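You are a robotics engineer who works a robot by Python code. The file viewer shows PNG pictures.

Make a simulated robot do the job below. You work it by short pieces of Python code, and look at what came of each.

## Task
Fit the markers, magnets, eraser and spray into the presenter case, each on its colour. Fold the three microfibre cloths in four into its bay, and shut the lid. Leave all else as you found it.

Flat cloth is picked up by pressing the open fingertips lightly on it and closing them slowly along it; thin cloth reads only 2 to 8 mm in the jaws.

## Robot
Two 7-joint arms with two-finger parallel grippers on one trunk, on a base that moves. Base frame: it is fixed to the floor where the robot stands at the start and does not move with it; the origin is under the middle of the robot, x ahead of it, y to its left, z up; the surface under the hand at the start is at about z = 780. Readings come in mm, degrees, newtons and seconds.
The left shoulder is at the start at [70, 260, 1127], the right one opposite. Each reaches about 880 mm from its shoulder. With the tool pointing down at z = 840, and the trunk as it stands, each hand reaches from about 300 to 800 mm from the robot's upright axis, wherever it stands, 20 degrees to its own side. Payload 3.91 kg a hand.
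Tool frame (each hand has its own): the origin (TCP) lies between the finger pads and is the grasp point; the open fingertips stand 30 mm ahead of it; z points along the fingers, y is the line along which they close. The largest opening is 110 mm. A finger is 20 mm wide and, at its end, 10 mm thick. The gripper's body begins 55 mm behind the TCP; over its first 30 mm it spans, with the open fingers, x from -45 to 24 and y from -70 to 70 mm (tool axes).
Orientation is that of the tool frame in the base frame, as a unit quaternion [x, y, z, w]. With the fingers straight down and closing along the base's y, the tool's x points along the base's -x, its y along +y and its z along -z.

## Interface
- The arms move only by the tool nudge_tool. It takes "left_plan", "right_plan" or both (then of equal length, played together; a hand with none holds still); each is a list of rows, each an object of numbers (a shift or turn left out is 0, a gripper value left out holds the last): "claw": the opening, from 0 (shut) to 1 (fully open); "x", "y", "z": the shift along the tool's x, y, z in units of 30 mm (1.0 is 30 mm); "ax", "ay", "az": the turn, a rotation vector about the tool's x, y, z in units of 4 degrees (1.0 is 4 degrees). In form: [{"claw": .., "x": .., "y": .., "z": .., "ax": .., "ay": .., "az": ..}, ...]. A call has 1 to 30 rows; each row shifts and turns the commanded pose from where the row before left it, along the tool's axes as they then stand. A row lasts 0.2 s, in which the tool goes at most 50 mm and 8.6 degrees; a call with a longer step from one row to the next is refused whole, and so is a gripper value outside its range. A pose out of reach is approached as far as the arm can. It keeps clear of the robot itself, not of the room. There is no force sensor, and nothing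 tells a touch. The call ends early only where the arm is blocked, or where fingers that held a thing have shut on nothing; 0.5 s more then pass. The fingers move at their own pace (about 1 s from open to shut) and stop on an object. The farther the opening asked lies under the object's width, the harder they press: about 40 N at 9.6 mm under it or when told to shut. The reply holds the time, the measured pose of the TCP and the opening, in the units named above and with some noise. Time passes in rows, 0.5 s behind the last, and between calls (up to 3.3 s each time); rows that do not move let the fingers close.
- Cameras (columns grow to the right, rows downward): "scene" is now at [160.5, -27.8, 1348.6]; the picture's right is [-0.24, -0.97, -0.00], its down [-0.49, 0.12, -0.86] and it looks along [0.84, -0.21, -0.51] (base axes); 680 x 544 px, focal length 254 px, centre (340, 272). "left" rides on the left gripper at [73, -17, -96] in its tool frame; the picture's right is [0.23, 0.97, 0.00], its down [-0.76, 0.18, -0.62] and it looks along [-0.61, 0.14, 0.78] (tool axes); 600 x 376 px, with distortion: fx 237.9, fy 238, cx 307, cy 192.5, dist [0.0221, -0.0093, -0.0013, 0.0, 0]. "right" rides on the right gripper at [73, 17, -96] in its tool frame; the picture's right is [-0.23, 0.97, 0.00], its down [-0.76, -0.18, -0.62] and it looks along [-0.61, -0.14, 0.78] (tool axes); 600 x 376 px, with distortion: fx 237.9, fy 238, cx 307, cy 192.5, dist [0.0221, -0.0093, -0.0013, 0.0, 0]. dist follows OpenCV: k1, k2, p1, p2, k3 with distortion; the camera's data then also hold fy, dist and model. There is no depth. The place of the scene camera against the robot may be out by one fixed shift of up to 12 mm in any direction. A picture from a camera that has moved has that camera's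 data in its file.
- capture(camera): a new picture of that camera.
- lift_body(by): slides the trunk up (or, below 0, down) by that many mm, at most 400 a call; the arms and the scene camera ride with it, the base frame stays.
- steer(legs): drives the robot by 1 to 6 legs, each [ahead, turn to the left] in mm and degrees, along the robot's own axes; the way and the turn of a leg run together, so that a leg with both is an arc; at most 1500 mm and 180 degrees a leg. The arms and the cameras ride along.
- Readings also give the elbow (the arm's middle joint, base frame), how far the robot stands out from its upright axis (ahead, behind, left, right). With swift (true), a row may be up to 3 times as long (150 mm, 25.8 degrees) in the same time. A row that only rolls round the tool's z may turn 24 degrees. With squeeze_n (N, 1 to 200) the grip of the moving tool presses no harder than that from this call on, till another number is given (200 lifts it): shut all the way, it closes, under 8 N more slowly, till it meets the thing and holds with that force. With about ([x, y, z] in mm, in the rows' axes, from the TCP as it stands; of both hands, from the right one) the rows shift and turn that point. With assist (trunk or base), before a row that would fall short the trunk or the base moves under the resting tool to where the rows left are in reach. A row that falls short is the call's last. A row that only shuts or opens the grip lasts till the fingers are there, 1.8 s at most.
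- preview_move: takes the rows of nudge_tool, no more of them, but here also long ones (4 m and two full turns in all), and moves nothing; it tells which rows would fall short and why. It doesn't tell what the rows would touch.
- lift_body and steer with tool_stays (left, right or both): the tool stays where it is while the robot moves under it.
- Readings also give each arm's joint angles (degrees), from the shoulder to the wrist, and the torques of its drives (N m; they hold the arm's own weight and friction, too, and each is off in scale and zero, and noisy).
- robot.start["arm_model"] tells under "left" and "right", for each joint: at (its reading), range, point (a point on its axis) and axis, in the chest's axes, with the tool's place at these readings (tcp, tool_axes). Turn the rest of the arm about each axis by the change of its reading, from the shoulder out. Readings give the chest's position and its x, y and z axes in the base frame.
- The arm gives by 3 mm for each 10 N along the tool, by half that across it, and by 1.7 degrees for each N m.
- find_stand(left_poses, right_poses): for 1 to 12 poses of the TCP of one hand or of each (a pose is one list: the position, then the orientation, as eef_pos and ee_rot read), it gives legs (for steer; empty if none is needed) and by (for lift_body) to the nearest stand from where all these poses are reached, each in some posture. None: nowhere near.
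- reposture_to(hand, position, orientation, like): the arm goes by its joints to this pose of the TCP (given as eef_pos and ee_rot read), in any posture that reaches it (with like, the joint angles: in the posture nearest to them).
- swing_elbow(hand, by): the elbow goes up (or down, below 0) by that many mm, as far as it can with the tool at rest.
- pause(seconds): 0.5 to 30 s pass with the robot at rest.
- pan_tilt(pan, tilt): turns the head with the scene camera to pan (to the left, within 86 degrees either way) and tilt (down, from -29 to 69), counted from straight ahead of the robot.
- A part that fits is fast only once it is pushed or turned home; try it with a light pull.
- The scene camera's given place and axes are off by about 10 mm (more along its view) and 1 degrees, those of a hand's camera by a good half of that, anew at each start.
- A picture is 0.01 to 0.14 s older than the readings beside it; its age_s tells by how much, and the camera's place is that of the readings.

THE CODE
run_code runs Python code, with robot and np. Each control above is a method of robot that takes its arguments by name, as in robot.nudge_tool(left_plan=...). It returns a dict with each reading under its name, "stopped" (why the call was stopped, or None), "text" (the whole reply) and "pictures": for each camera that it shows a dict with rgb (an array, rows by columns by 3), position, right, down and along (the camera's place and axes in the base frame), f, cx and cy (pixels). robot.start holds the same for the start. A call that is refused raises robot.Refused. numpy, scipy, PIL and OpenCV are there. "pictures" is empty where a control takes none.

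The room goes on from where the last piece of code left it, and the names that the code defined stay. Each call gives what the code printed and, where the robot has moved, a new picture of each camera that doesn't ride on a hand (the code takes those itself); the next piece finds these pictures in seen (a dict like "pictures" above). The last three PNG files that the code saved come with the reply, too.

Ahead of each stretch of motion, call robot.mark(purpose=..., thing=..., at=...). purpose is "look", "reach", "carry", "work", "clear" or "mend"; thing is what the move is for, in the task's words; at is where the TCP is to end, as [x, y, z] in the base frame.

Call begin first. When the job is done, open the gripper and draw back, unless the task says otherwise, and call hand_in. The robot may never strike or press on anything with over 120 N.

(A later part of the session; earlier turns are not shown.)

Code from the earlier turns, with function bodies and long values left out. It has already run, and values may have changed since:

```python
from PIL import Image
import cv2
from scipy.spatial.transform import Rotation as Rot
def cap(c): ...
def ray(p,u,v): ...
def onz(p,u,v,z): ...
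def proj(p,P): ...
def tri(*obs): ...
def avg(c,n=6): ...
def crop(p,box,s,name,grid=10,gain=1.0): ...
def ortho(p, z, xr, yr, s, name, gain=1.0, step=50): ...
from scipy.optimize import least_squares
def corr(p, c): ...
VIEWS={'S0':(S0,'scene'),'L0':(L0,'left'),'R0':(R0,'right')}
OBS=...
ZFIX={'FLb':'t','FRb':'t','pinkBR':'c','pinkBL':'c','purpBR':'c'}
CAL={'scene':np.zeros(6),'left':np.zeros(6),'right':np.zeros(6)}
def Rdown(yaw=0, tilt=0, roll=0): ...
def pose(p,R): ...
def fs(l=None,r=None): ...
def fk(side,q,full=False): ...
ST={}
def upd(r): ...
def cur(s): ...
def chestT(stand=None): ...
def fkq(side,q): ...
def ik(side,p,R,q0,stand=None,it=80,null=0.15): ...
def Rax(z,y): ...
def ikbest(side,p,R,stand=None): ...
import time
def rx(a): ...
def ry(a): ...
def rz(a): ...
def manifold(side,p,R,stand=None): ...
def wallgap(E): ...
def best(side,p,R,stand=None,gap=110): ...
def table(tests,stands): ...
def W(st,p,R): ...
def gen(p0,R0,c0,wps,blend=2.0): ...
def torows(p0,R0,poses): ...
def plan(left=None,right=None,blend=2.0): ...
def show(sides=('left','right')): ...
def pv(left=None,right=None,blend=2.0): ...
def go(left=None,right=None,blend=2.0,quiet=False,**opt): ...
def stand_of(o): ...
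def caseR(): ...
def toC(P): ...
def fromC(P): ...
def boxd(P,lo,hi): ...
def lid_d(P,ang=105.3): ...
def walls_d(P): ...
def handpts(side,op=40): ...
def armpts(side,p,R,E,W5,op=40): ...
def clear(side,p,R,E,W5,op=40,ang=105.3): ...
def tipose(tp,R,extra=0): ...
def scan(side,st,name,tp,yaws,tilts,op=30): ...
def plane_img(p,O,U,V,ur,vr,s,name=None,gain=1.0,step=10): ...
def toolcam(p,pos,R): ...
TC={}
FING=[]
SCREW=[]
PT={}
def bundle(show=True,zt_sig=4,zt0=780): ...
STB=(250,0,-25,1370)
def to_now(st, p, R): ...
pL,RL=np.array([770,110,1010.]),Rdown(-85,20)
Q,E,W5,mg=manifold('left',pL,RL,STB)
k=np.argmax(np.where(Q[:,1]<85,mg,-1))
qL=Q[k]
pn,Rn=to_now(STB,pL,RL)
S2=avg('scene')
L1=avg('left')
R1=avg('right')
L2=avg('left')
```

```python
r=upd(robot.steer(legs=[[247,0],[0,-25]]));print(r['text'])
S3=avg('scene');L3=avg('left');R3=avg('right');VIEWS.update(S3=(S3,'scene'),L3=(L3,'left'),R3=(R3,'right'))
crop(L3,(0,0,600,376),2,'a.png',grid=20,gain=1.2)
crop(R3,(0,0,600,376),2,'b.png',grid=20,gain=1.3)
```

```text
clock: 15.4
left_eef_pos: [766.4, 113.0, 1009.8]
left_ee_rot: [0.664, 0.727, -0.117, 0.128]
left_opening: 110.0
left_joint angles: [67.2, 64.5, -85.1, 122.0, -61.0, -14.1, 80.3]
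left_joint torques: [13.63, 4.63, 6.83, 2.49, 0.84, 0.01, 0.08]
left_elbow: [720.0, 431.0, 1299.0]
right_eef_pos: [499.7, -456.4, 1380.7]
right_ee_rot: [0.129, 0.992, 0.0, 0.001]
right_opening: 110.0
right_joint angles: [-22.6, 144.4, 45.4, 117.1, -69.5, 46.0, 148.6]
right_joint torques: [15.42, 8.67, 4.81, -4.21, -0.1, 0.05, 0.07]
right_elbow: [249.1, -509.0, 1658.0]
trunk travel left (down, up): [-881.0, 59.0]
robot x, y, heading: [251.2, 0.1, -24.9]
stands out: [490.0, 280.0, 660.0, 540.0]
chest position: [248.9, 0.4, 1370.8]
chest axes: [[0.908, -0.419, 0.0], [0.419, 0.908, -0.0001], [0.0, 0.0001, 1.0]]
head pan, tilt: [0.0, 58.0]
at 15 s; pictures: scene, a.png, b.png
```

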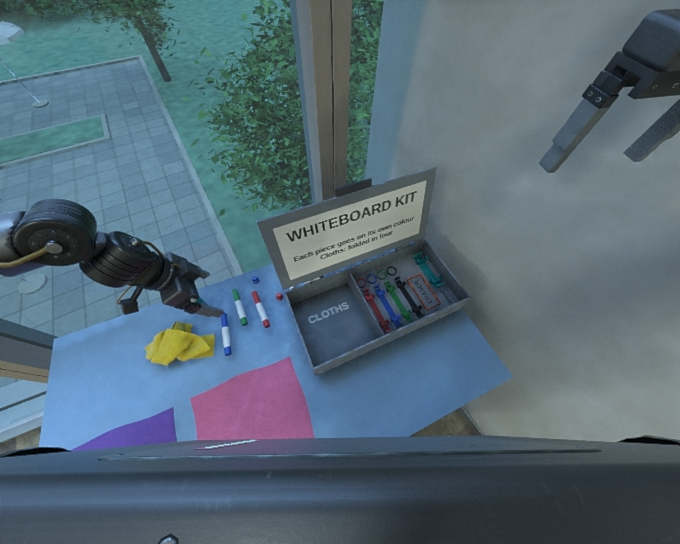

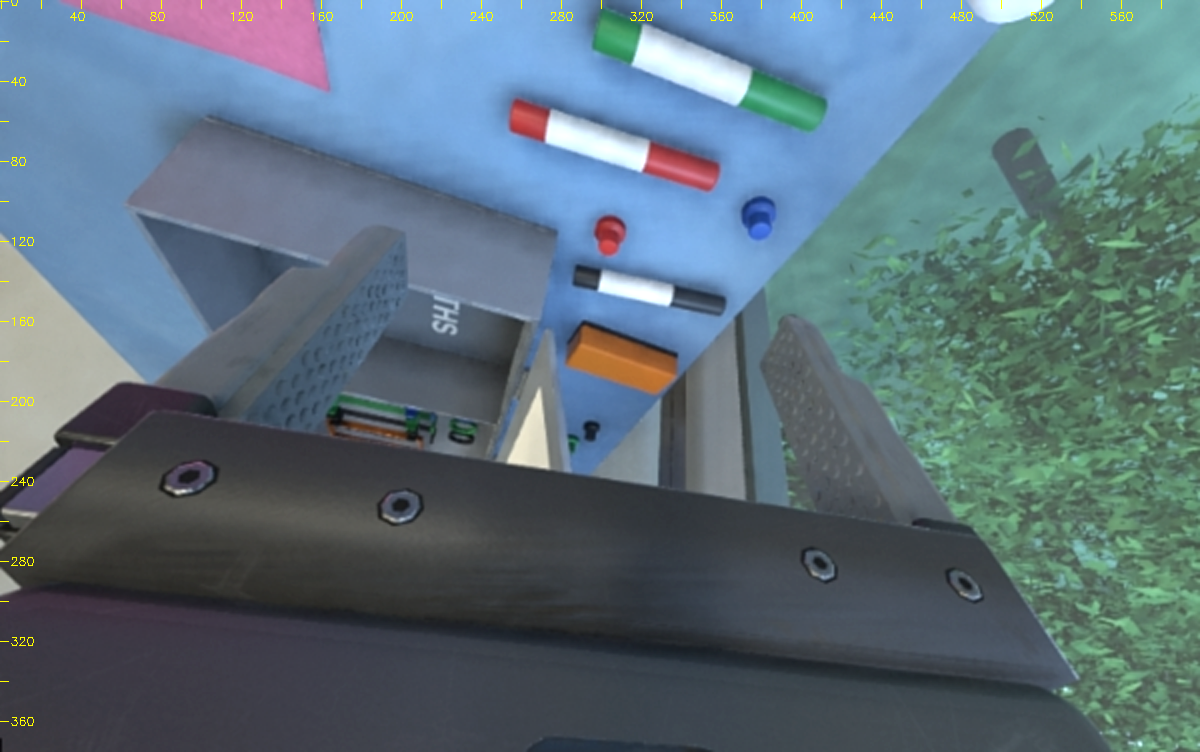

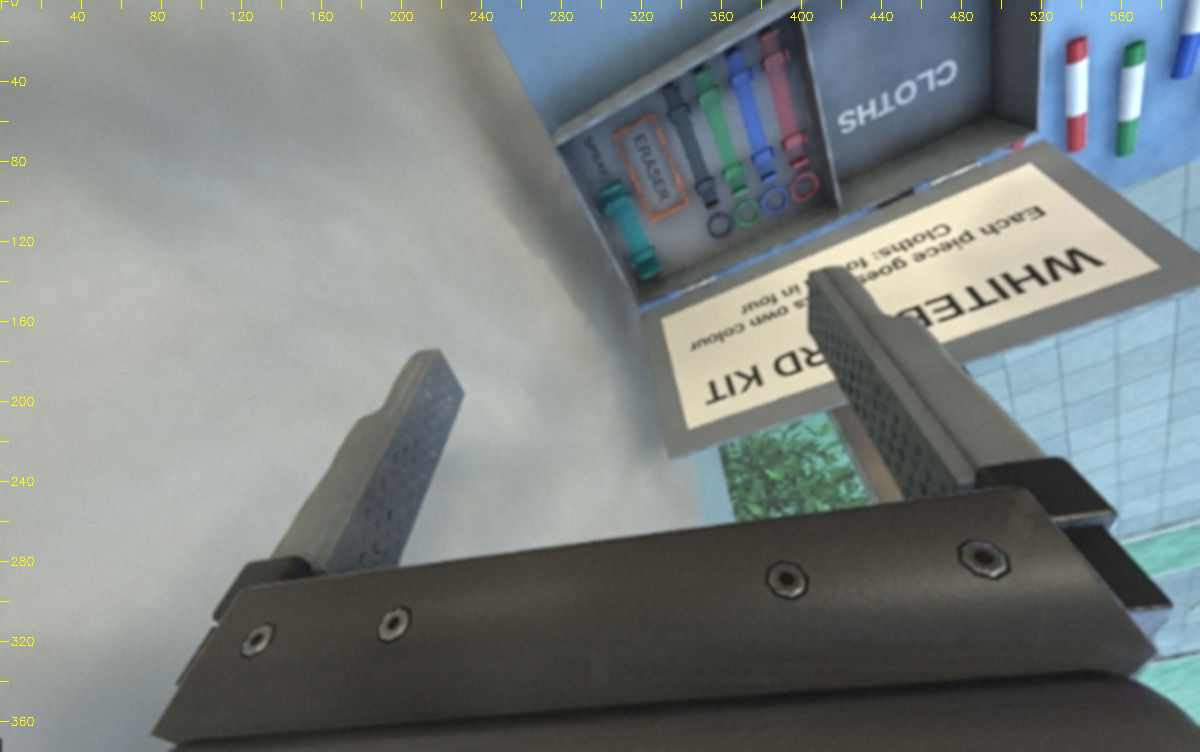

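```python
crop(L3,(240,0,420,240),6,'a.png',gain=1.2)
crop(R3,(270,0,600,235),4,'b.png',gain=1.3)
crop(S3,(170,160,480,420),5,'c.png',gain=1.3)
```

```text
at 15 s; pictures: a.png, b.png, c.png
```

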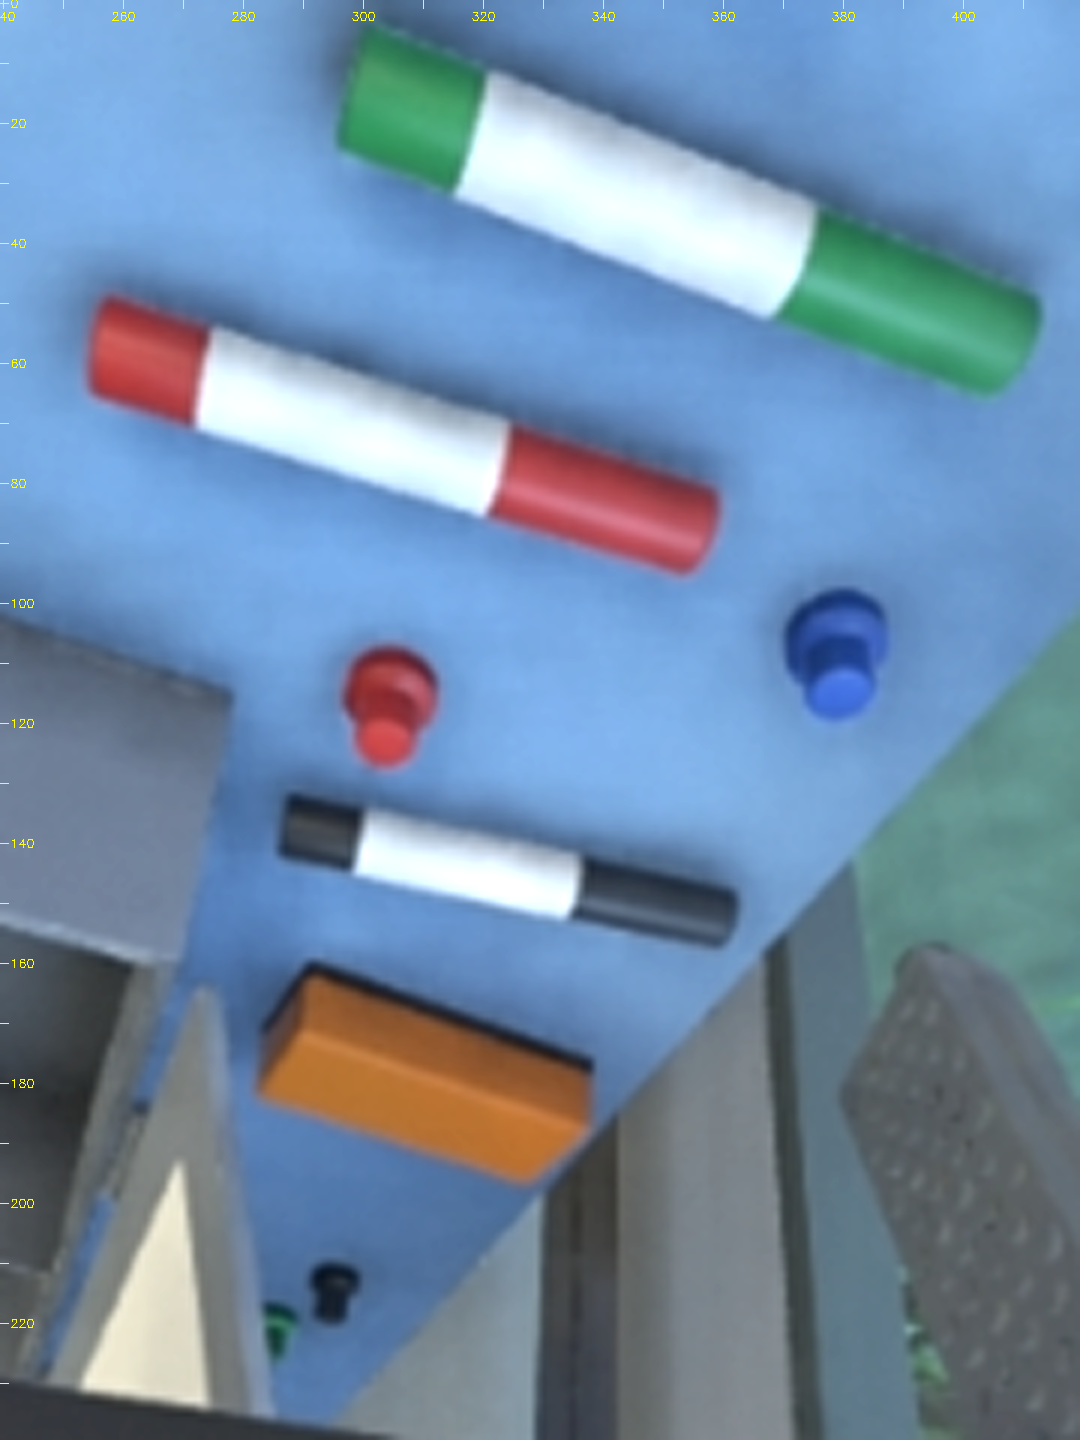

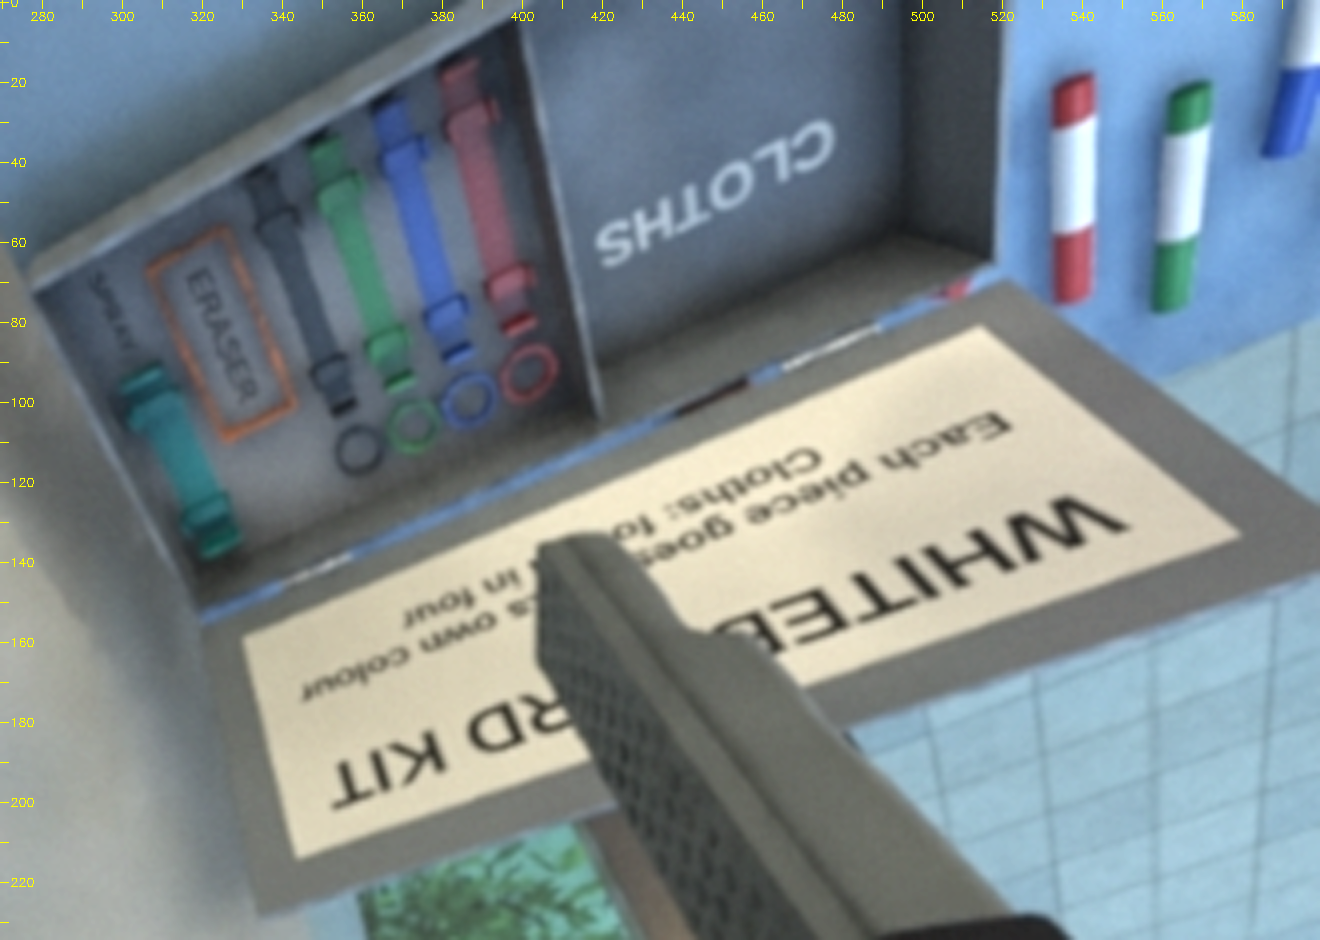

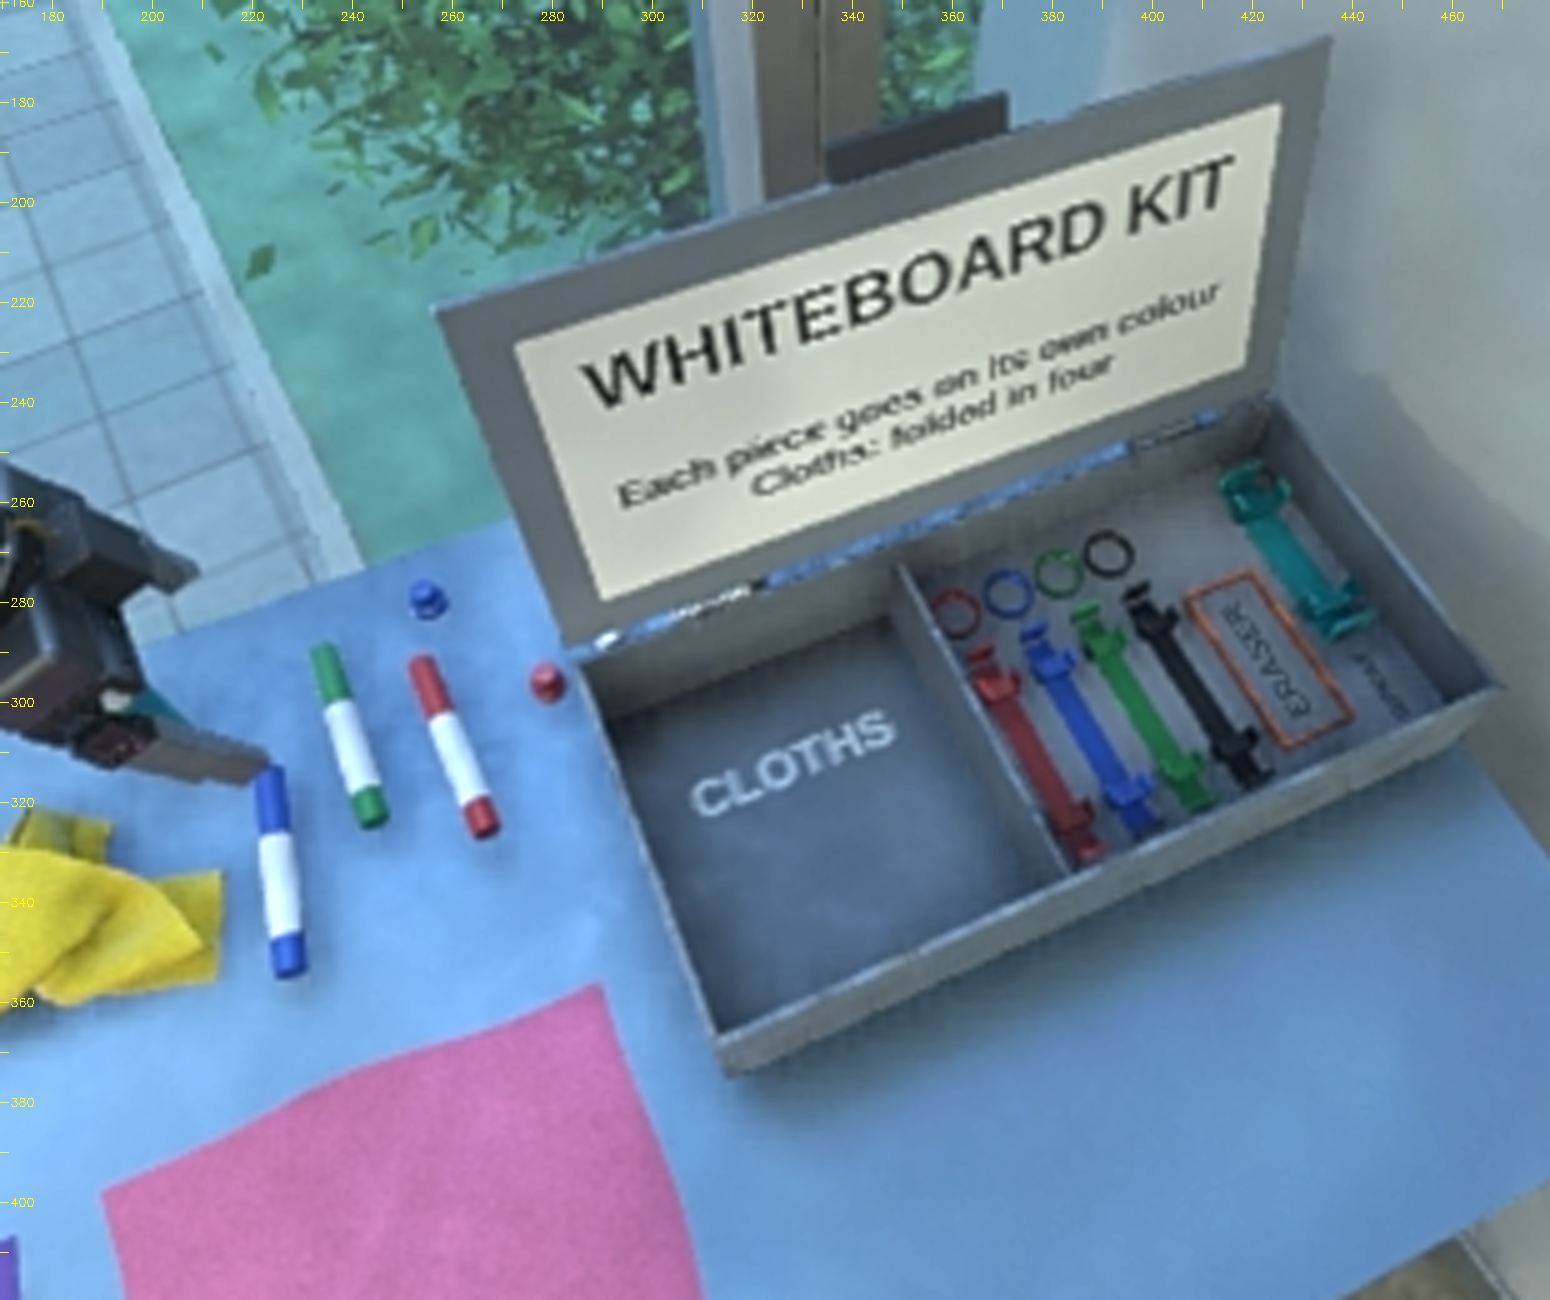

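```python
crop(L3,(50,30,200,130),7,'a.png',gain=1.2)
crop(L2,(200,90,440,250),6,'b.png',gain=1.2)
crop(S2,(230,135,540,375),5,'c.png',gain=1.3)
```

```text
at 15 s; pictures: a.png, b.png, c.png
```

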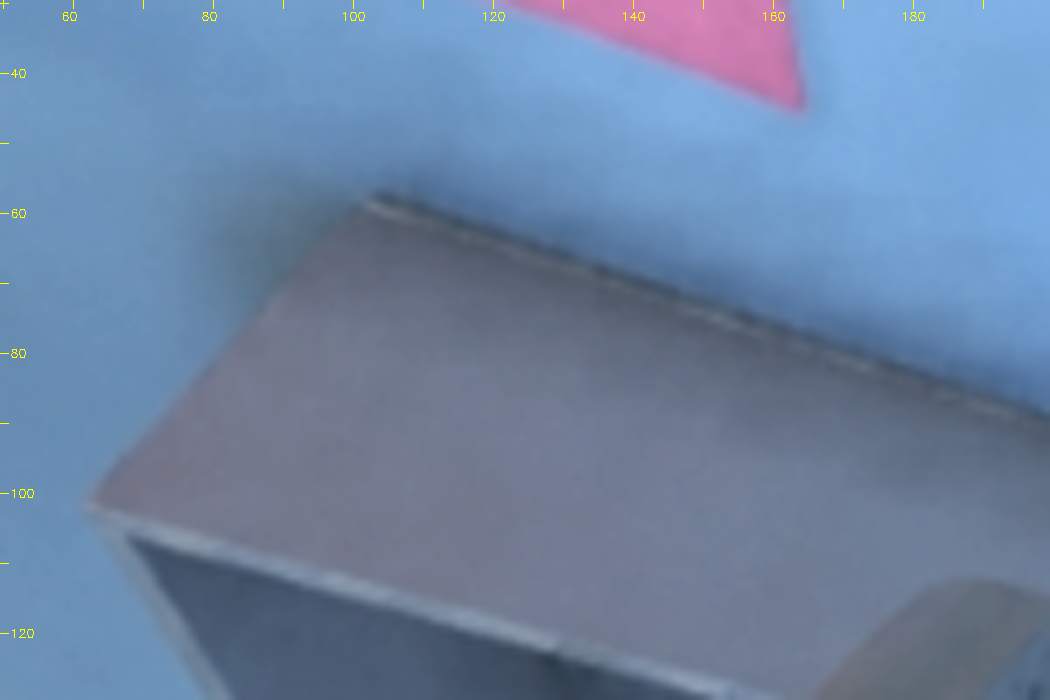

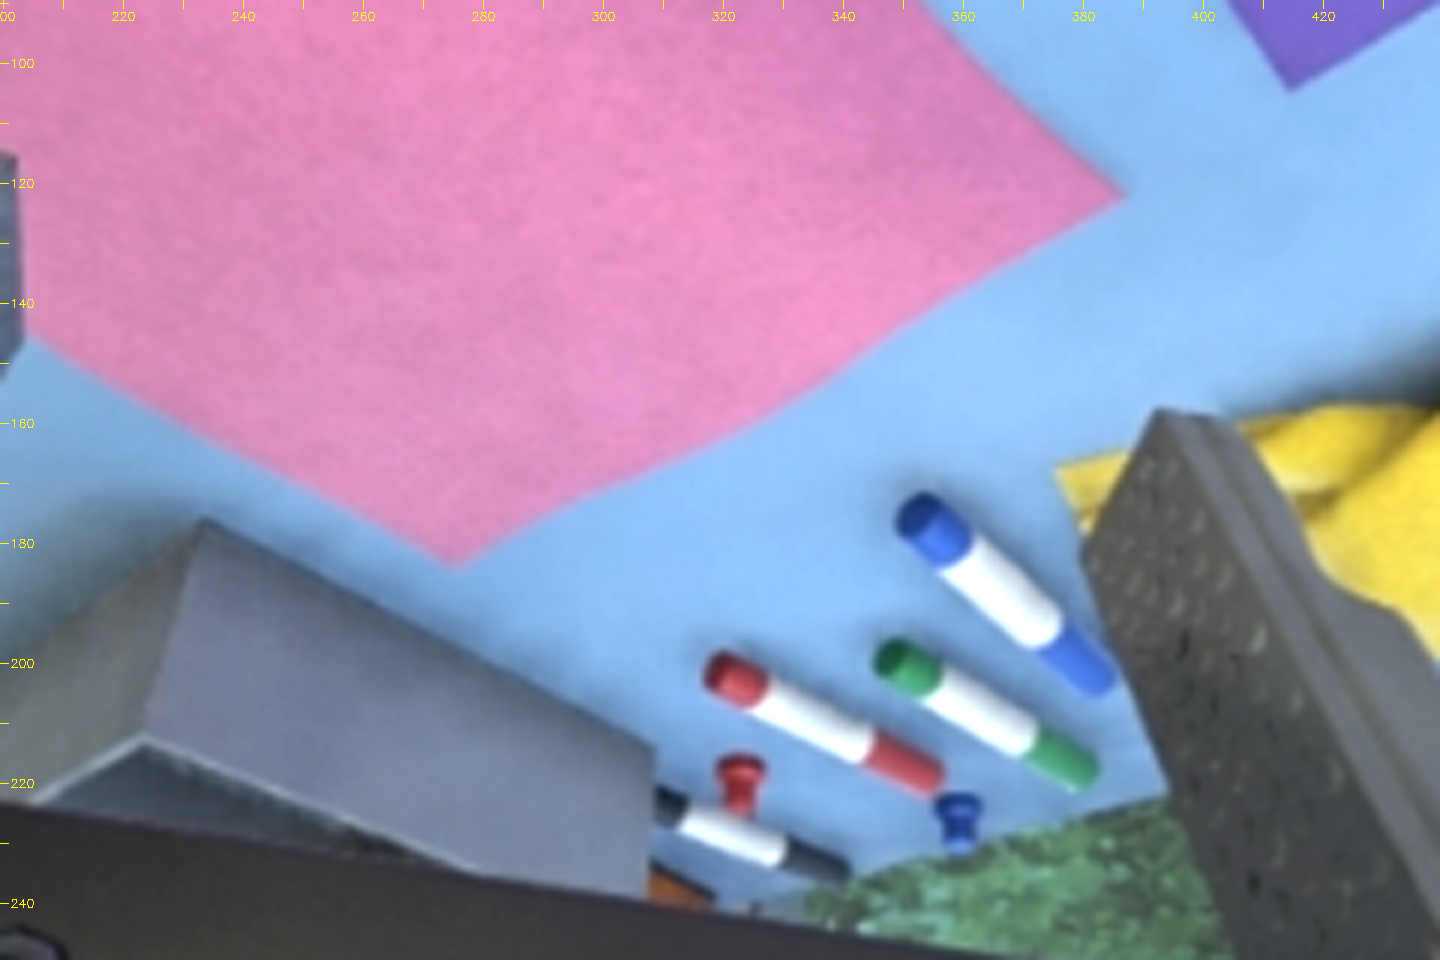

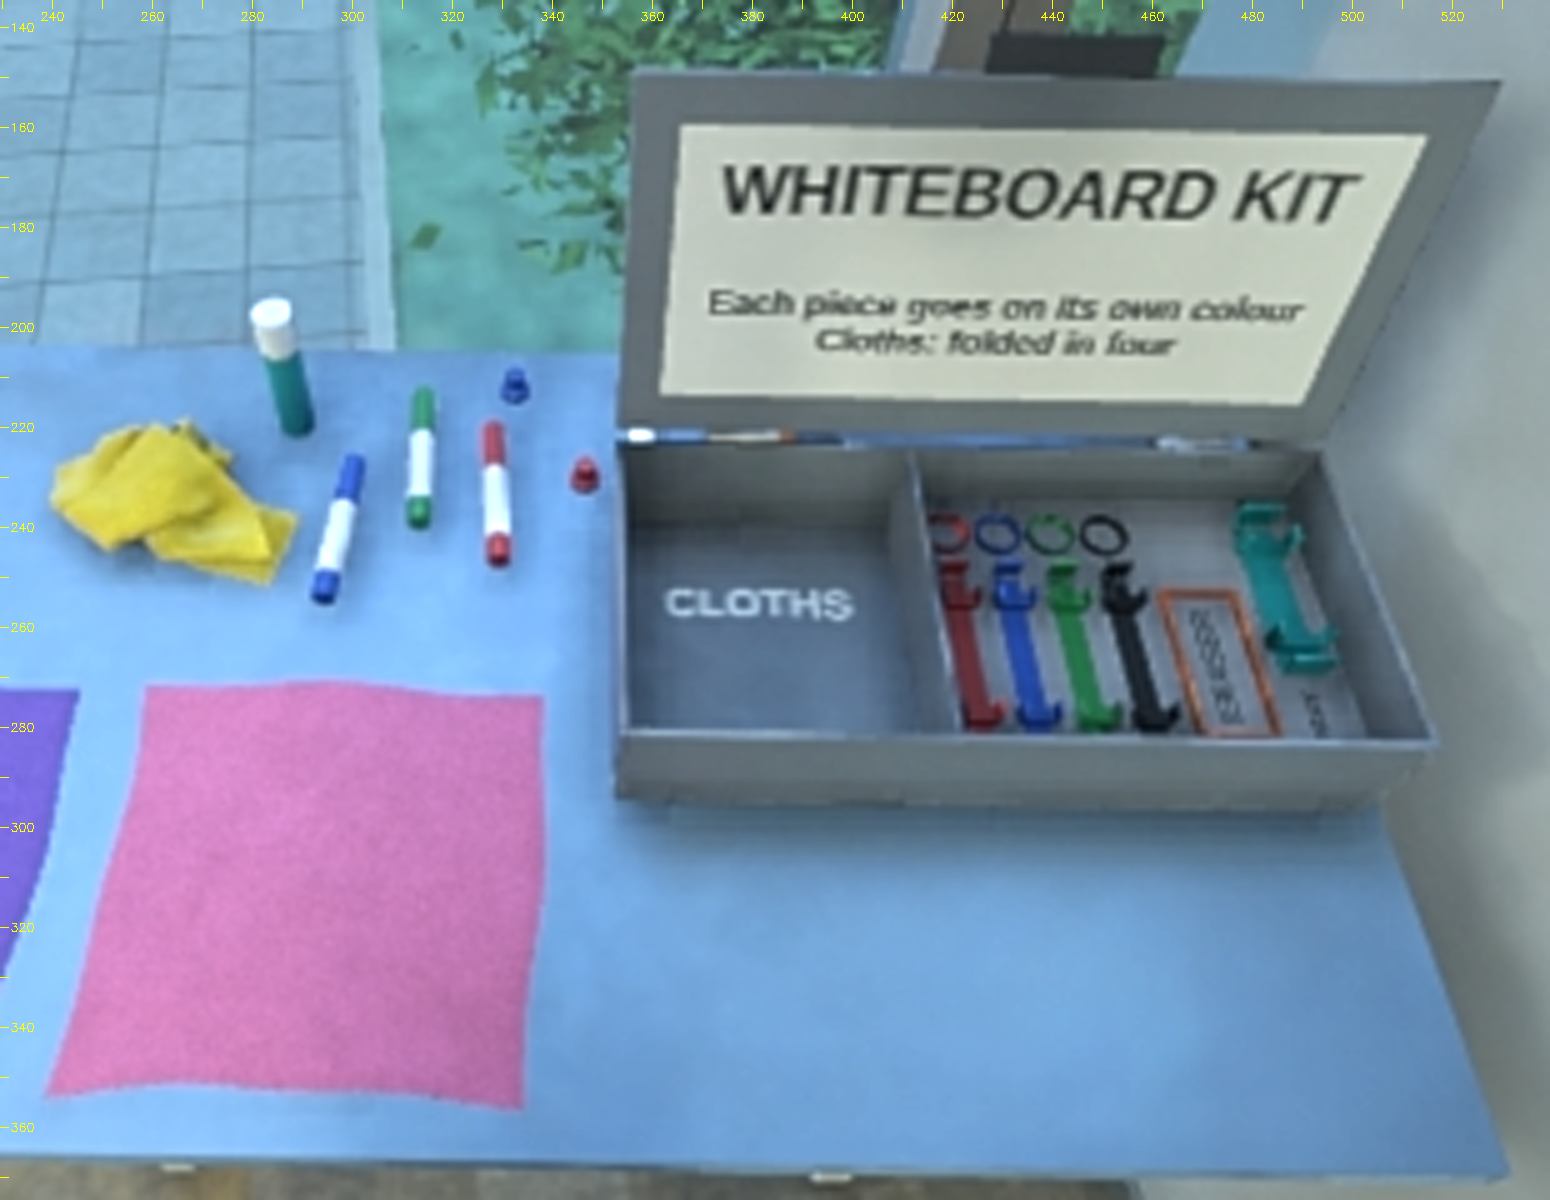

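```python
def add(v,box,s,d):
    for n,(X,Y) in d.items(): OBS.setdefault(n,{})[v]=(box[0]+X/s-.5,box[1]+Y/s-.5)
add('S3',(170,160),5,dict(labTL=(513,343),labTR=(1282,102),labBL=(602,602),labBR=(1244,366),lidTR=(1331,38),ringR=(956,613),ringB=(1008,593),ringG=(1059,573),ringK=(1109,554),erBL=(1187,595),erBR=(1254,569),erFL=(1288,747),erFR=(1354,716),FLt=(720,1048),FLb=(728,1079),FRt=(1503,683),pinkBR=(602,981),pinkBL=(101,1192),purpBR=(17,1236),magB=(426,590),magR=(546,674),tabL=(826,147),tabR=(1005,91)))
add('R3',(270,0),4,dict(labBL=(982,325),labTL=(1243,536),labBR=(241,638),labTR=(296,859),ringR=(529,373),ringB=(468,400),ringG=(413,426),ringK=(360,450),erBL=(296,406),erBR=(227,440),erFL=(226,228),erFR=(147,270),lidTR=(256,917),BLt=(997,264),FRt=(25,280)))
add('L3',(240,0),6,dict(magR=(384,743),magB=(839,694),BLb=(234,692),BLt=(176,962),labBL=(179,1160)))
add('L3',(50,30),7,dict(FLt=(85,505),FLb=(374,192),pinkBR=(806,113)))
add('L2',(200,90),6,dict(pinkBR=(455,568),pinkBL=(1128,196),purpBR=(1291,92),FLb=(204,517),FLt=(145,734),BLb=(656,748),magR=(740,808),magB=(959,845)))
add('L2',(0,0),2,dict(pinkFR=(276,211)))
add('S2',(230,135),5,dict(labTL=(680,124),labTR=(1429,135),labBL=(660,394),labBR=(1302,404),lidTR=(1502,81),ringB=(997,535),ringG=(1050,535),ringK=(1103,536),erBL=(1161,593),erBR=(1235,594),FLt=(620,737),FRt=(1439,747),FLb=(614,799),pinkBR=(543,696),pinkBL=(146,686),purpBR=(79,688),pinkFR=(524,1109),sprTop=(271,313),magB=(516,375),magR=(585,464),tabL=(992,34),tabR=(1165,36)))
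ZFIX.update(BLb='t',pinkFR='c')
bundle(zt_sig=6)
```

```text
{'scene': [-4.26, -7.99, -0.38, -0.56, 0.82, 0.5], 'left': [4.58, 3.13, 0.22, -0.61, 0.23, -0.31], 'right': [0.48, -6.75, -3.21, -0.39, -0.55, -0.06]} zt 780.5 screw [ 23.8 -65.5  46.1  25.4]
fing [[3.8, 0.5], [-1.1, -0.4], [2.4, 1.5], [-2.5, -1.0], [2.5, -1.8], [-1.3, -0.5], [2.2, -0.6], [-0.0, 0.0], [-0.2, -0.1], [0.1, -0.0], [-0.1, 0.1], [-0.2, -0.0], [0.3, 0.0], [-0.1, -0.1], [-0.1, 0.1]]
FLt [520.3 -50.4 871. ] {'S0': [0.7, 1.3], 'L0': [1.9, -0.8], 'R0': [1.0, 0.1], 'S1': [0.7, 0.1], 'S3': [-1.3, -0.7], 'L3': [0.8, 0.2], 'L2': [-0.6, -0.0], 'S2': [0.7, -0.9]}
FLb [520.1 -49.9 781.1] {'S0': [0.4, 0.7], 'L0': [0.5, -0.5], 'R0': [-0.0, -0.3], 'S1': [-0.1, -0.4], 'S3': [-0.3, -0.6], 'L3': [0.3, -0.0], 'L2': [0.1, 0.3], 'S2': [0.3, -0.1]}
FRt [ 504.  -545.7  875.9] {'S0': [0.6, 0.4], 'R0': [0.2, -0.7], 'S1': [-0.5, -1.3], 'S3': [-0.0, 0.9], 'R3': [-0.4, 0.9], 'S2': [0.2, -0.6]}
FRb [ 505.7 -550.5  781.4] {'S0': [-1.4, 1.4], 'R0': [-0.8, 0.2]}
BLt [757.5 -58.8 870.1] {'S0': [-0.7, 0.2], 'L0': [0.6, 0.6], 'R0': [-1.1, -0.1], 'S1': [-0.5, -0.6], 'R3': [-0.2, 0.1], 'L3': [-0.6, 0.1]}
BRt [ 736.3 -549.6  876.5] {'S0': [0.7, 0.2], 'R0': [0.1, 0.2], 'S1': [-0.3, -0.1]}
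ringK [ 706.7 -409.3  823.9] {'S0': [0.0, 0.5], 'L0': [-0.2, -0.1], 'R0': [0.2, 0.5], 'S1': [-0.1, 0.3], 'S3': [-0.3, -0.0], 'R3': [-0.1, -0.1], 'S2': [0.1, -0.2]}
ringG [ 708.2 -371.7  824. ] {'S0': [0.0, 0.7], 'L0': [-0.1, -0.0], 'R0': [0.0, 0.3], 'S1': [-0.1, -0.0], 'S3': [-0.1, -0.1], 'R3': [0.1, -0.1], 'S2': [0.3, -0.2]}
ringB [ 709.  -333.6  824. ] {'S0': [0.1, 0.6], 'L0': [-0.1, 0.2], 'R0': [-0.2, 0.1], 'S1': [-0.2, 0.1], 'S3': [-0.0, -0.0], 'R3': [0.3, -0.2], 'S2': [0.4, -0.4]}
erBL [ 656.6 -438.1  824.4] {'S0': [-0.1, 0.9], 'L0': [-0.5, 0.3], 'R0': [0.3, 0.3], 'S1': [-0.4, -0.0], 'S3': [-0.4, 0.2], 'R3': [-0.9, -0.4], 'S2': [0.2, -0.5]}
erBR [ 655.  -488.5  825.7] {'S0': [0.1, 0.6], 'L0': [-0.3, -0.4], 'R0': [0.1, 0.4], 'S1': [-0.7, -0.3], 'S3': [-0.7, -0.0], 'R3': [-0.9, -0.3], 'S2': [-0.1, -0.6]}
erFL [ 541.8 -433.8  822.8] {'L0': [-0.3, 0.4], 'R0': [-0.1, -0.5], 'S3': [-1.2, -0.4], 'R3': [-0.4, -0.3]}
erFR [ 539.7 -485.1  825.1] {'L0': [0.1, -0.6], 'R0': [-0.1, 0.5], 'S3': [-0.3, -0.4], 'R3': [0.1, -0.2]}
pinkBR [602.2  -3.4 781.2] {'S0': [0.0, -0.0], 'L0': [-0.6, 0.3], 'S1': [0.4, -0.6], 'S3': [-0.4, -0.5], 'L3': [-0.6, -0.3], 'L2': [0.0, -0.1], 'S2': [0.3, -0.3]}
pinkBL [612.2 278.  782.6] {'S0': [0.1, 0.2], 'L0': [0.5, 0.0], 'S1': [0.4, -0.1], 'S3': [-0.2, -0.3], 'L2': [-0.1, -0.1], 'S2': [-0.1, -0.2]}
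purpBR [609.6 322.1 782.7] {'S0': [0.4, -0.1], 'L0': [0.5, 0.3], 'S1': [-0.1, -0.2], 'S3': [-0.4, -0.1], 'L2': [-0.2, -0.4], 'S2': [0.6, 0.1]}
labBL [769.3 -85.9 905.5] {'S0': [0.6, 0.6], 'L0': [0.5, 0.2], 'R0': [-0.0, 0.2], 'S1': [0.1, -0.1], 'S3': [-0.0, -0.4], 'R3': [0.2, 0.2], 'L3': [-0.3, -0.3], 'S2': [0.3, -0.1]}
labBR [ 755.5 -527.4  906.7] {'S0': [0.2, 0.4], 'R0': [-0.0, 0.2], 'S1': [-0.2, -0.1], 'S3': [0.2, -0.2], 'R3': [0.0, -0.2], 'S2': [0.0, -0.2]}
labTL [ 817.1  -86.9 1079.4] {'S0': [0.2, 0.8], 'R0': [0.2, 0.5], 'S1': [-0.1, 0.4], 'S3': [-0.1, 0.0], 'R3': [-0.0, 0.1], 'S2': [0.4, -0.0]}
sprTop [856.6 191.3 900. ] {'S0': [0.2, 0.9], 'L0': [0.2, 0.4], 'S1': [-0.1, -0.3], 'S2': [0.4, -0.0]}
magB [892.2  15.9 801.9] {'S0': [0.1, 0.2], 'L0': [0.3, 0.1], 'S1': [0.3, 0.3], 'S3': [-0.7, -0.2], 'L3': [-0.1, 0.1], 'L2': [0.1, 0.0], 'S2': [0.1, -0.0]}
magR [796.5 -37.8 802.6] {'S0': [-0.0, 0.6], 'L0': [0.2, 0.4], 'S1': [0.2, 0.3], 'S3': [-0.5, -0.3], 'L3': [-0.1, 0.1], 'L2': [-0.1, 0.0], 'S2': [0.3, -0.1]}
labTR [ 802.3 -528.  1081.4] {'S0': [0.1, 0.3], 'S1': [-0.2, -0.3], 'S3': [0.1, -0.2], 'R3': [-0.2, -0.3], 'S2': [-0.0, -0.1]}
lidTR [ 809.5 -556.4 1109.5] {'S0': [0.2, 0.2], 'S1': [0.0, 0.2], 'S3': [0.3, -0.4], 'R3': [0.7, 0.2], 'S2': [0.0, 0.3]}
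tabR [ 822.3 -356.7 1130.5] {'S0': [0.2, 0.1], 'S1': [-0.7, -0.2], 'S3': [0.2, 0.2], 'S2': [0.5, -0.2]}
tabL [ 824.6 -257.9 1130.1] {'S0': [-0.5, 0.6], 'S1': [0.5, -0.1], 'S3': [-0.2, -0.0], 'S2': [-0.0, -0.1]}
ringR [ 710.4 -295.1  825.1] {'S3': [-0.1, -0.2], 'R3': [-0.1, -0.1]}
BLb [758.6 -56.3 780.4] {'L3': [-0.1, 0.1], 'L2': [0.2, -0.1]}
pinkFR [318.3  12.7 782. ] {'L2': [-0.2, 0.1], 'S2': [-0.2, -0.3]}
at 15 s; pictures: none, as the robot has not moved
```

```python
add('S3',(170,160),5,dict(DBt=(903,566)));add('R3',(270,0),4,dict(DBt=(600,415)));add('S2',(230,135),5,dict(DBt=(912,452)));add('S1',(340,10),5,dict(DBt=(473,788)));add('S0',(280,270),6,dict(DBt=(531,215)))
STAND={v:0 for v in VIEWS};STAND.update(S3=1,L3=1,R3=1)
STPOS={0:(0,0,0),1:(249,0,-25)}
SAMEZ=[['FLt','FRt','BLt','BRt'],['ringR','ringB','ringG','ringK'],['erBL','erBR','erFL','erFR'],['labBL','labBR'],['labTL','labTR'],['magR','magB']]
EX={'sshift':np.zeros(3),'stand':{}}
SIG={}
def fixcam(p,cam,k,C=None,ssh=None,so=None):
    C=CAL if C is None else C; ssh=EX['sshift'] if ssh is None else ssh
    q=corr(p,C[cam])
    if cam=='scene': q['position']=q['position']+Rot.from_euler('z',STPOS[k][2],degrees=True).apply(ssh)
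    if so is not None:
        A=Rot.from_euler('z',so[2],degrees=True);o=np.array([*STPOS[k][:2],0.])
        q['position']=A.apply(q['position']-o)+o+[so[0],so[1],0]
        for a in('right','down','along'): q[a]=A.apply(q[a])
    return q
def V(v): return fixcam(VIEWS[v][0],VIEWS[v][1],STAND[v],so=EX['stand'].get(STAND[v]))
def bundle(show=None,zt_sig=5,zt0=780):
    names=[n for n in OBS if len(OBS[n])>1];ref=max(STPOS);ks=[k for k in STPOS if k!=ref]
    EX['stand'].pop(ref,None)
    X0=[tri(*[(V(v),*uv) for v,uv in OBS[n].items()])[0] for n in names]
    n0=29+3*len(ks)
    x0=np.r_[CAL['scene'],CAL['left'],CAL['right'],780,24,-65,46,25,10,55,30,EX['sshift'],np.zeros(3*len(ks)),np.ravel(X0)]
    IDX={v:[i for i,n in enumerate(names) if v in OBS[n]] for v in VIEWS}
    UV={v:np.array([OBS[names[i]][v] for i in IDX[v]]) for v in VIEWS}
    def res(x,det=False):
        C={'scene':x[0:6],'left':x[6:12],'right':x[12:18]};zt=x[18];sx,sz,y1,y2=x[19:23];fc=x[23:26];ssh=x[26:29]
        so=dict(zip(ks,x[29:n0].reshape(-1,3)));X=x[n0:].reshape(-1,3);r=[];D={}
        for v,(p,c) in VIEWS.items():
            if not IDX[v]: continue
            e=proj(fixcam(p,c,STAND[v],C,ssh,so.get(STAND[v])),X[IDX[v]])-UV[v]; r+=list(e.ravel()/SIG.get(v,.5))
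            if det:
                for i,ee in zip(IDX[v],e): D[names[i],v]=ee
        P=dict(zip(names,X))
        for n in ZFIX:
            if n in P: r.append((P[n][2]-zt-(2 if ZFIX[n]=='c' else 0))/.8)
        for g in SAMEZ:
            z=np.array([P[n][2] for n in g if n in P]); r+=list((z-z.mean())/.3)
        T={s:corr(TC[s],C[s]) for s in TC};fe=[]
        for s,Pf,uv in FING: e=proj(T[s],np.sign(Pf)*fc)[0]-uv;r+=list(e/1.0);fe.append(e)
        for s,i,uv in SCREW: e=proj(T[s],(sx,[-y1,-y2,y2,y1][i],sz))[0]-uv;r+=list(e/.5);fe.append(e)
        D['f']=np.array(fe)
        r+=list(C['scene']/[6,6,10,.7,.7,.7])+list(C['left']/[4,4,6,.5,.5,.5])+list(C['right']/[4,4,6,.5,.5,.5])+[(zt-zt0)/zt_sig,(sx-24)/2]+list((fc-[10,55,30])/1.)+list(ssh/5)
        for k in ks: r+=list(so[k]/[1.5,1.5,.15])
        return D if det else np.array(r)
    s=least_squares(res,x0,loss='soft_l1',f_scale=1.5,x_scale='jac',max_nfev=25)
    x=s.x
    CAL['scene'],CAL['left'],CAL['right']=x[0:6],x[6:12],x[12:18];EX['sshift']=x[26:29];EX['stand']=dict(zip(ks,x[29:n0].reshape(-1,3)));EX['zt']=x[18]
    D=res(x,True);PT.update(dict(zip(names,x[n0:].reshape(-1,3))))
    print({k:v.round(2).tolist() for k,v in CAL.items()},'zt',x[18].round(1),'screw',x[19:26].round(1),'ssh',x[26:29].round(1),{k:v.round(2).tolist() for k,v in EX['stand'].items()})
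    print('fing rms',D['f'].std().round(2),'view rms',{v:round(float(np.sqrt(np.mean([D[n,v]**2 for n in names if v in OBS[n]]))),2) for v in VIEWS if IDX[v]})
    for n in (names if show is None else show): print(n,PT[n].round(1).tolist(),{v:D[n,v].round(1).tolist() for v in OBS[n] if np.abs(D[n,v]).max()>.9})
t=time.time();bundle();print(time.time()-t)
Rg=Rdown(-90,25);zg=Rg.as_matrix()[:,2]
pg=np.array([*PT['magR'][:2],792.5])-30*zg
pv(left=[dict(p=pg-55*zg,R=Rg,c=32),dict(p=pg)])
```

```text
{'scene': [-0.22, -8.88, -2.54, -0.59, 0.8, 0.52], 'left': [4.23, 2.98, 1.25, -0.62, 0.32, -0.33], 'right': [0.69, -7.0, -2.19, -0.44, -0.55, -0.09]} zt 779.8 screw [ 22.9 -64.4  46.4  25.5   9.7  55.9  29.7] ssh [ 3.5  3.8 -5. ] {0: [0.09, -0.9, -0.02]}
fing rms 0.45 view rms {'S0': 0.38, 'L0': 0.45, 'R0': 0.37, 'S1': 0.36, 'S2': 0.46, 'L2': 0.22, 'S3': 0.39, 'L3': 0.45, 'R3': 0.47}
FLt [521.1, -51.2, 870.2] {'L0': [1.8, -0.7], 'R0': [1.3, 0.2], 'S3': [-1.2, -0.2], 'L3': [1.1, 0.1]}
FLb [520.9, -50.8, 780.3] {}
FRt [506.8, -548.5, 870.2] {'S3': [-0.0, 1.0], 'R3': [-0.6, 1.7]}
FRb [506.6, -551.3, 780.2] {'S0': [-1.0, 0.8]}
BLt [757.5, -59.5, 870.0] {'L3': [-1.0, 0.3]}
BRt [742.0, -553.3, 870.2] {}
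ringK [708.2, -409.9, 821.8] {}
ringG [709.7, -372.4, 821.8] {}
ringB [710.6, -334.3, 821.8] {}
erBL [658.1, -438.9, 822.3] {'R3': [-1.0, -0.3]}
erBR [657.0, -490.0, 822.4] {'R3': [-1.2, -0.1]}
erFL [542.9, -434.3, 822.3] {}
erFR [541.1, -486.5, 822.4] {}
pinkBR [602.8, -4.2, 780.8] {}
pinkBL [613.1, 276.6, 781.8] {}
purpBR [610.6, 320.6, 781.9] {}
labBL [769.8, -86.6, 904.4] {}
labBR [757.5, -528.2, 904.3] {}
labTL [817.5, -87.4, 1078.1] {}
sprTop [858.6, 190.6, 897.6] {}
magB [892.5, 15.3, 801.4] {}
magR [797.2, -38.7, 801.5] {}
labTR [805.0, -529.2, 1078.1] {}
lidTR [812.4, -557.8, 1106.1] {}
tabR [825.3, -358.2, 1127.2] {}
tabL [827.5, -259.2, 1126.9] {}
ringR [712.5, -295.4, 821.9] {}
BLb [759.1, -57.1, 779.8] {}
pinkFR [319.6, 11.7, 781.7] {}
DBt [743.0, -268.4, 860.6] {'S2': [0.5, 2.5]}
2.447103500366211
rows 8
every row is in reach
at 15 s; pictures: scene
```

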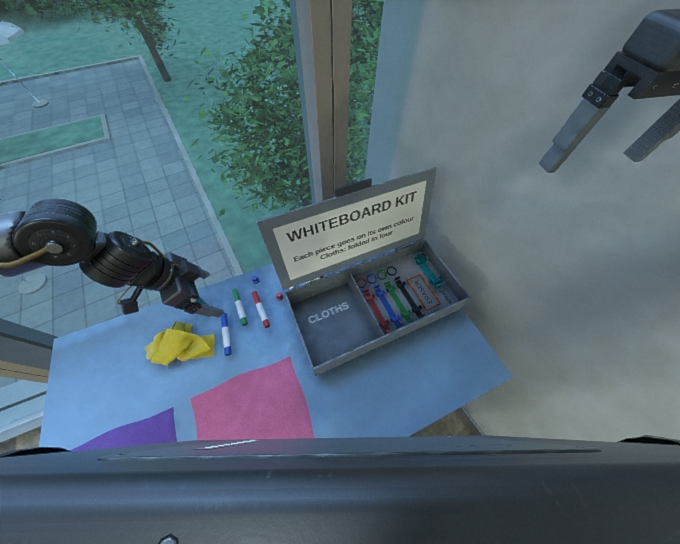

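```python
CASE_O=np.array([520.8,-50.8,780.]);CASE_YAW=-1.65
robot.mark(purpose='reach',thing='red magnet',at=[float(v) for v in pg])
go(left=[dict(p=pg-45*zg,R=Rg,c=32)])
def snap(name,cam,n=4):
    p=avg(cam,n);VIEWS[name]=(p,cam);STAND[name]=max(STPOS);return p
def overlay(v,box,s,name,pts=(),gain=1.2,lines=()):
    p=V(v) if isinstance(v,str) else v
    crop(p,box,s,name,gain=gain);a=np.array(Image.open(name))
    f=lambda P:((proj(p,P)-box[:2]+.5)*s)
    for P in pts:
        u=f(P)[0]
        if np.abs(u).max()<1e4: cv2.drawMarker(a,(int(u[0]),int(u[1])),(255,255,0),cv2.MARKER_CROSS,12,1)
    for L in lines:
        u=f(L)
        if np.abs(u).max()<1e4: cv2.polylines(a,[(u*16).astype(np.int32)],False,(255,255,0),1,cv2.LINE_AA,4)
    Image.fromarray(a).save(name)
def circ(c,r,n=40):
    t=np.linspace(0,2*np.pi,n);return np.array(c)+np.c_[r*np.cos(t),r*np.sin(t),0*t]
snap('L4','left')
m=PT['magR']
overlay('L4',(200,40,440,240),6,'a.png',pts=[m,PT['BLb'],PT['magB']],lines=[circ(m,7.5),circ([*m[:2],780],12),circ([*m[:2],786],12)])
crop(V('L4'),(0,0,600,376),2,'b.png',grid=20,gain=1.2)
```

```text
left rows 7 miss [0.1, -0.1, 0.3] 0.25
left p [797.3, -7.2, 860.8] z [-0.001, -0.42, -0.908] y [1.0, -0.003, 0.001] open 32.0 
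   q [54.8, 42.0, -89.0, 89.9, -42.3, -13.9, 58.8] el [742.0, 312.0, 1197.0] 
   tq [17.75, 3.39, 6.78, 3.36, 0.91, 0.12, 0.06]
t 17.3 base [251.2, 0.1, -24.9] chest [248.8, 0.4, 1370.7] stopped None
at 17 s; pictures: scene, a.png, b.png
```

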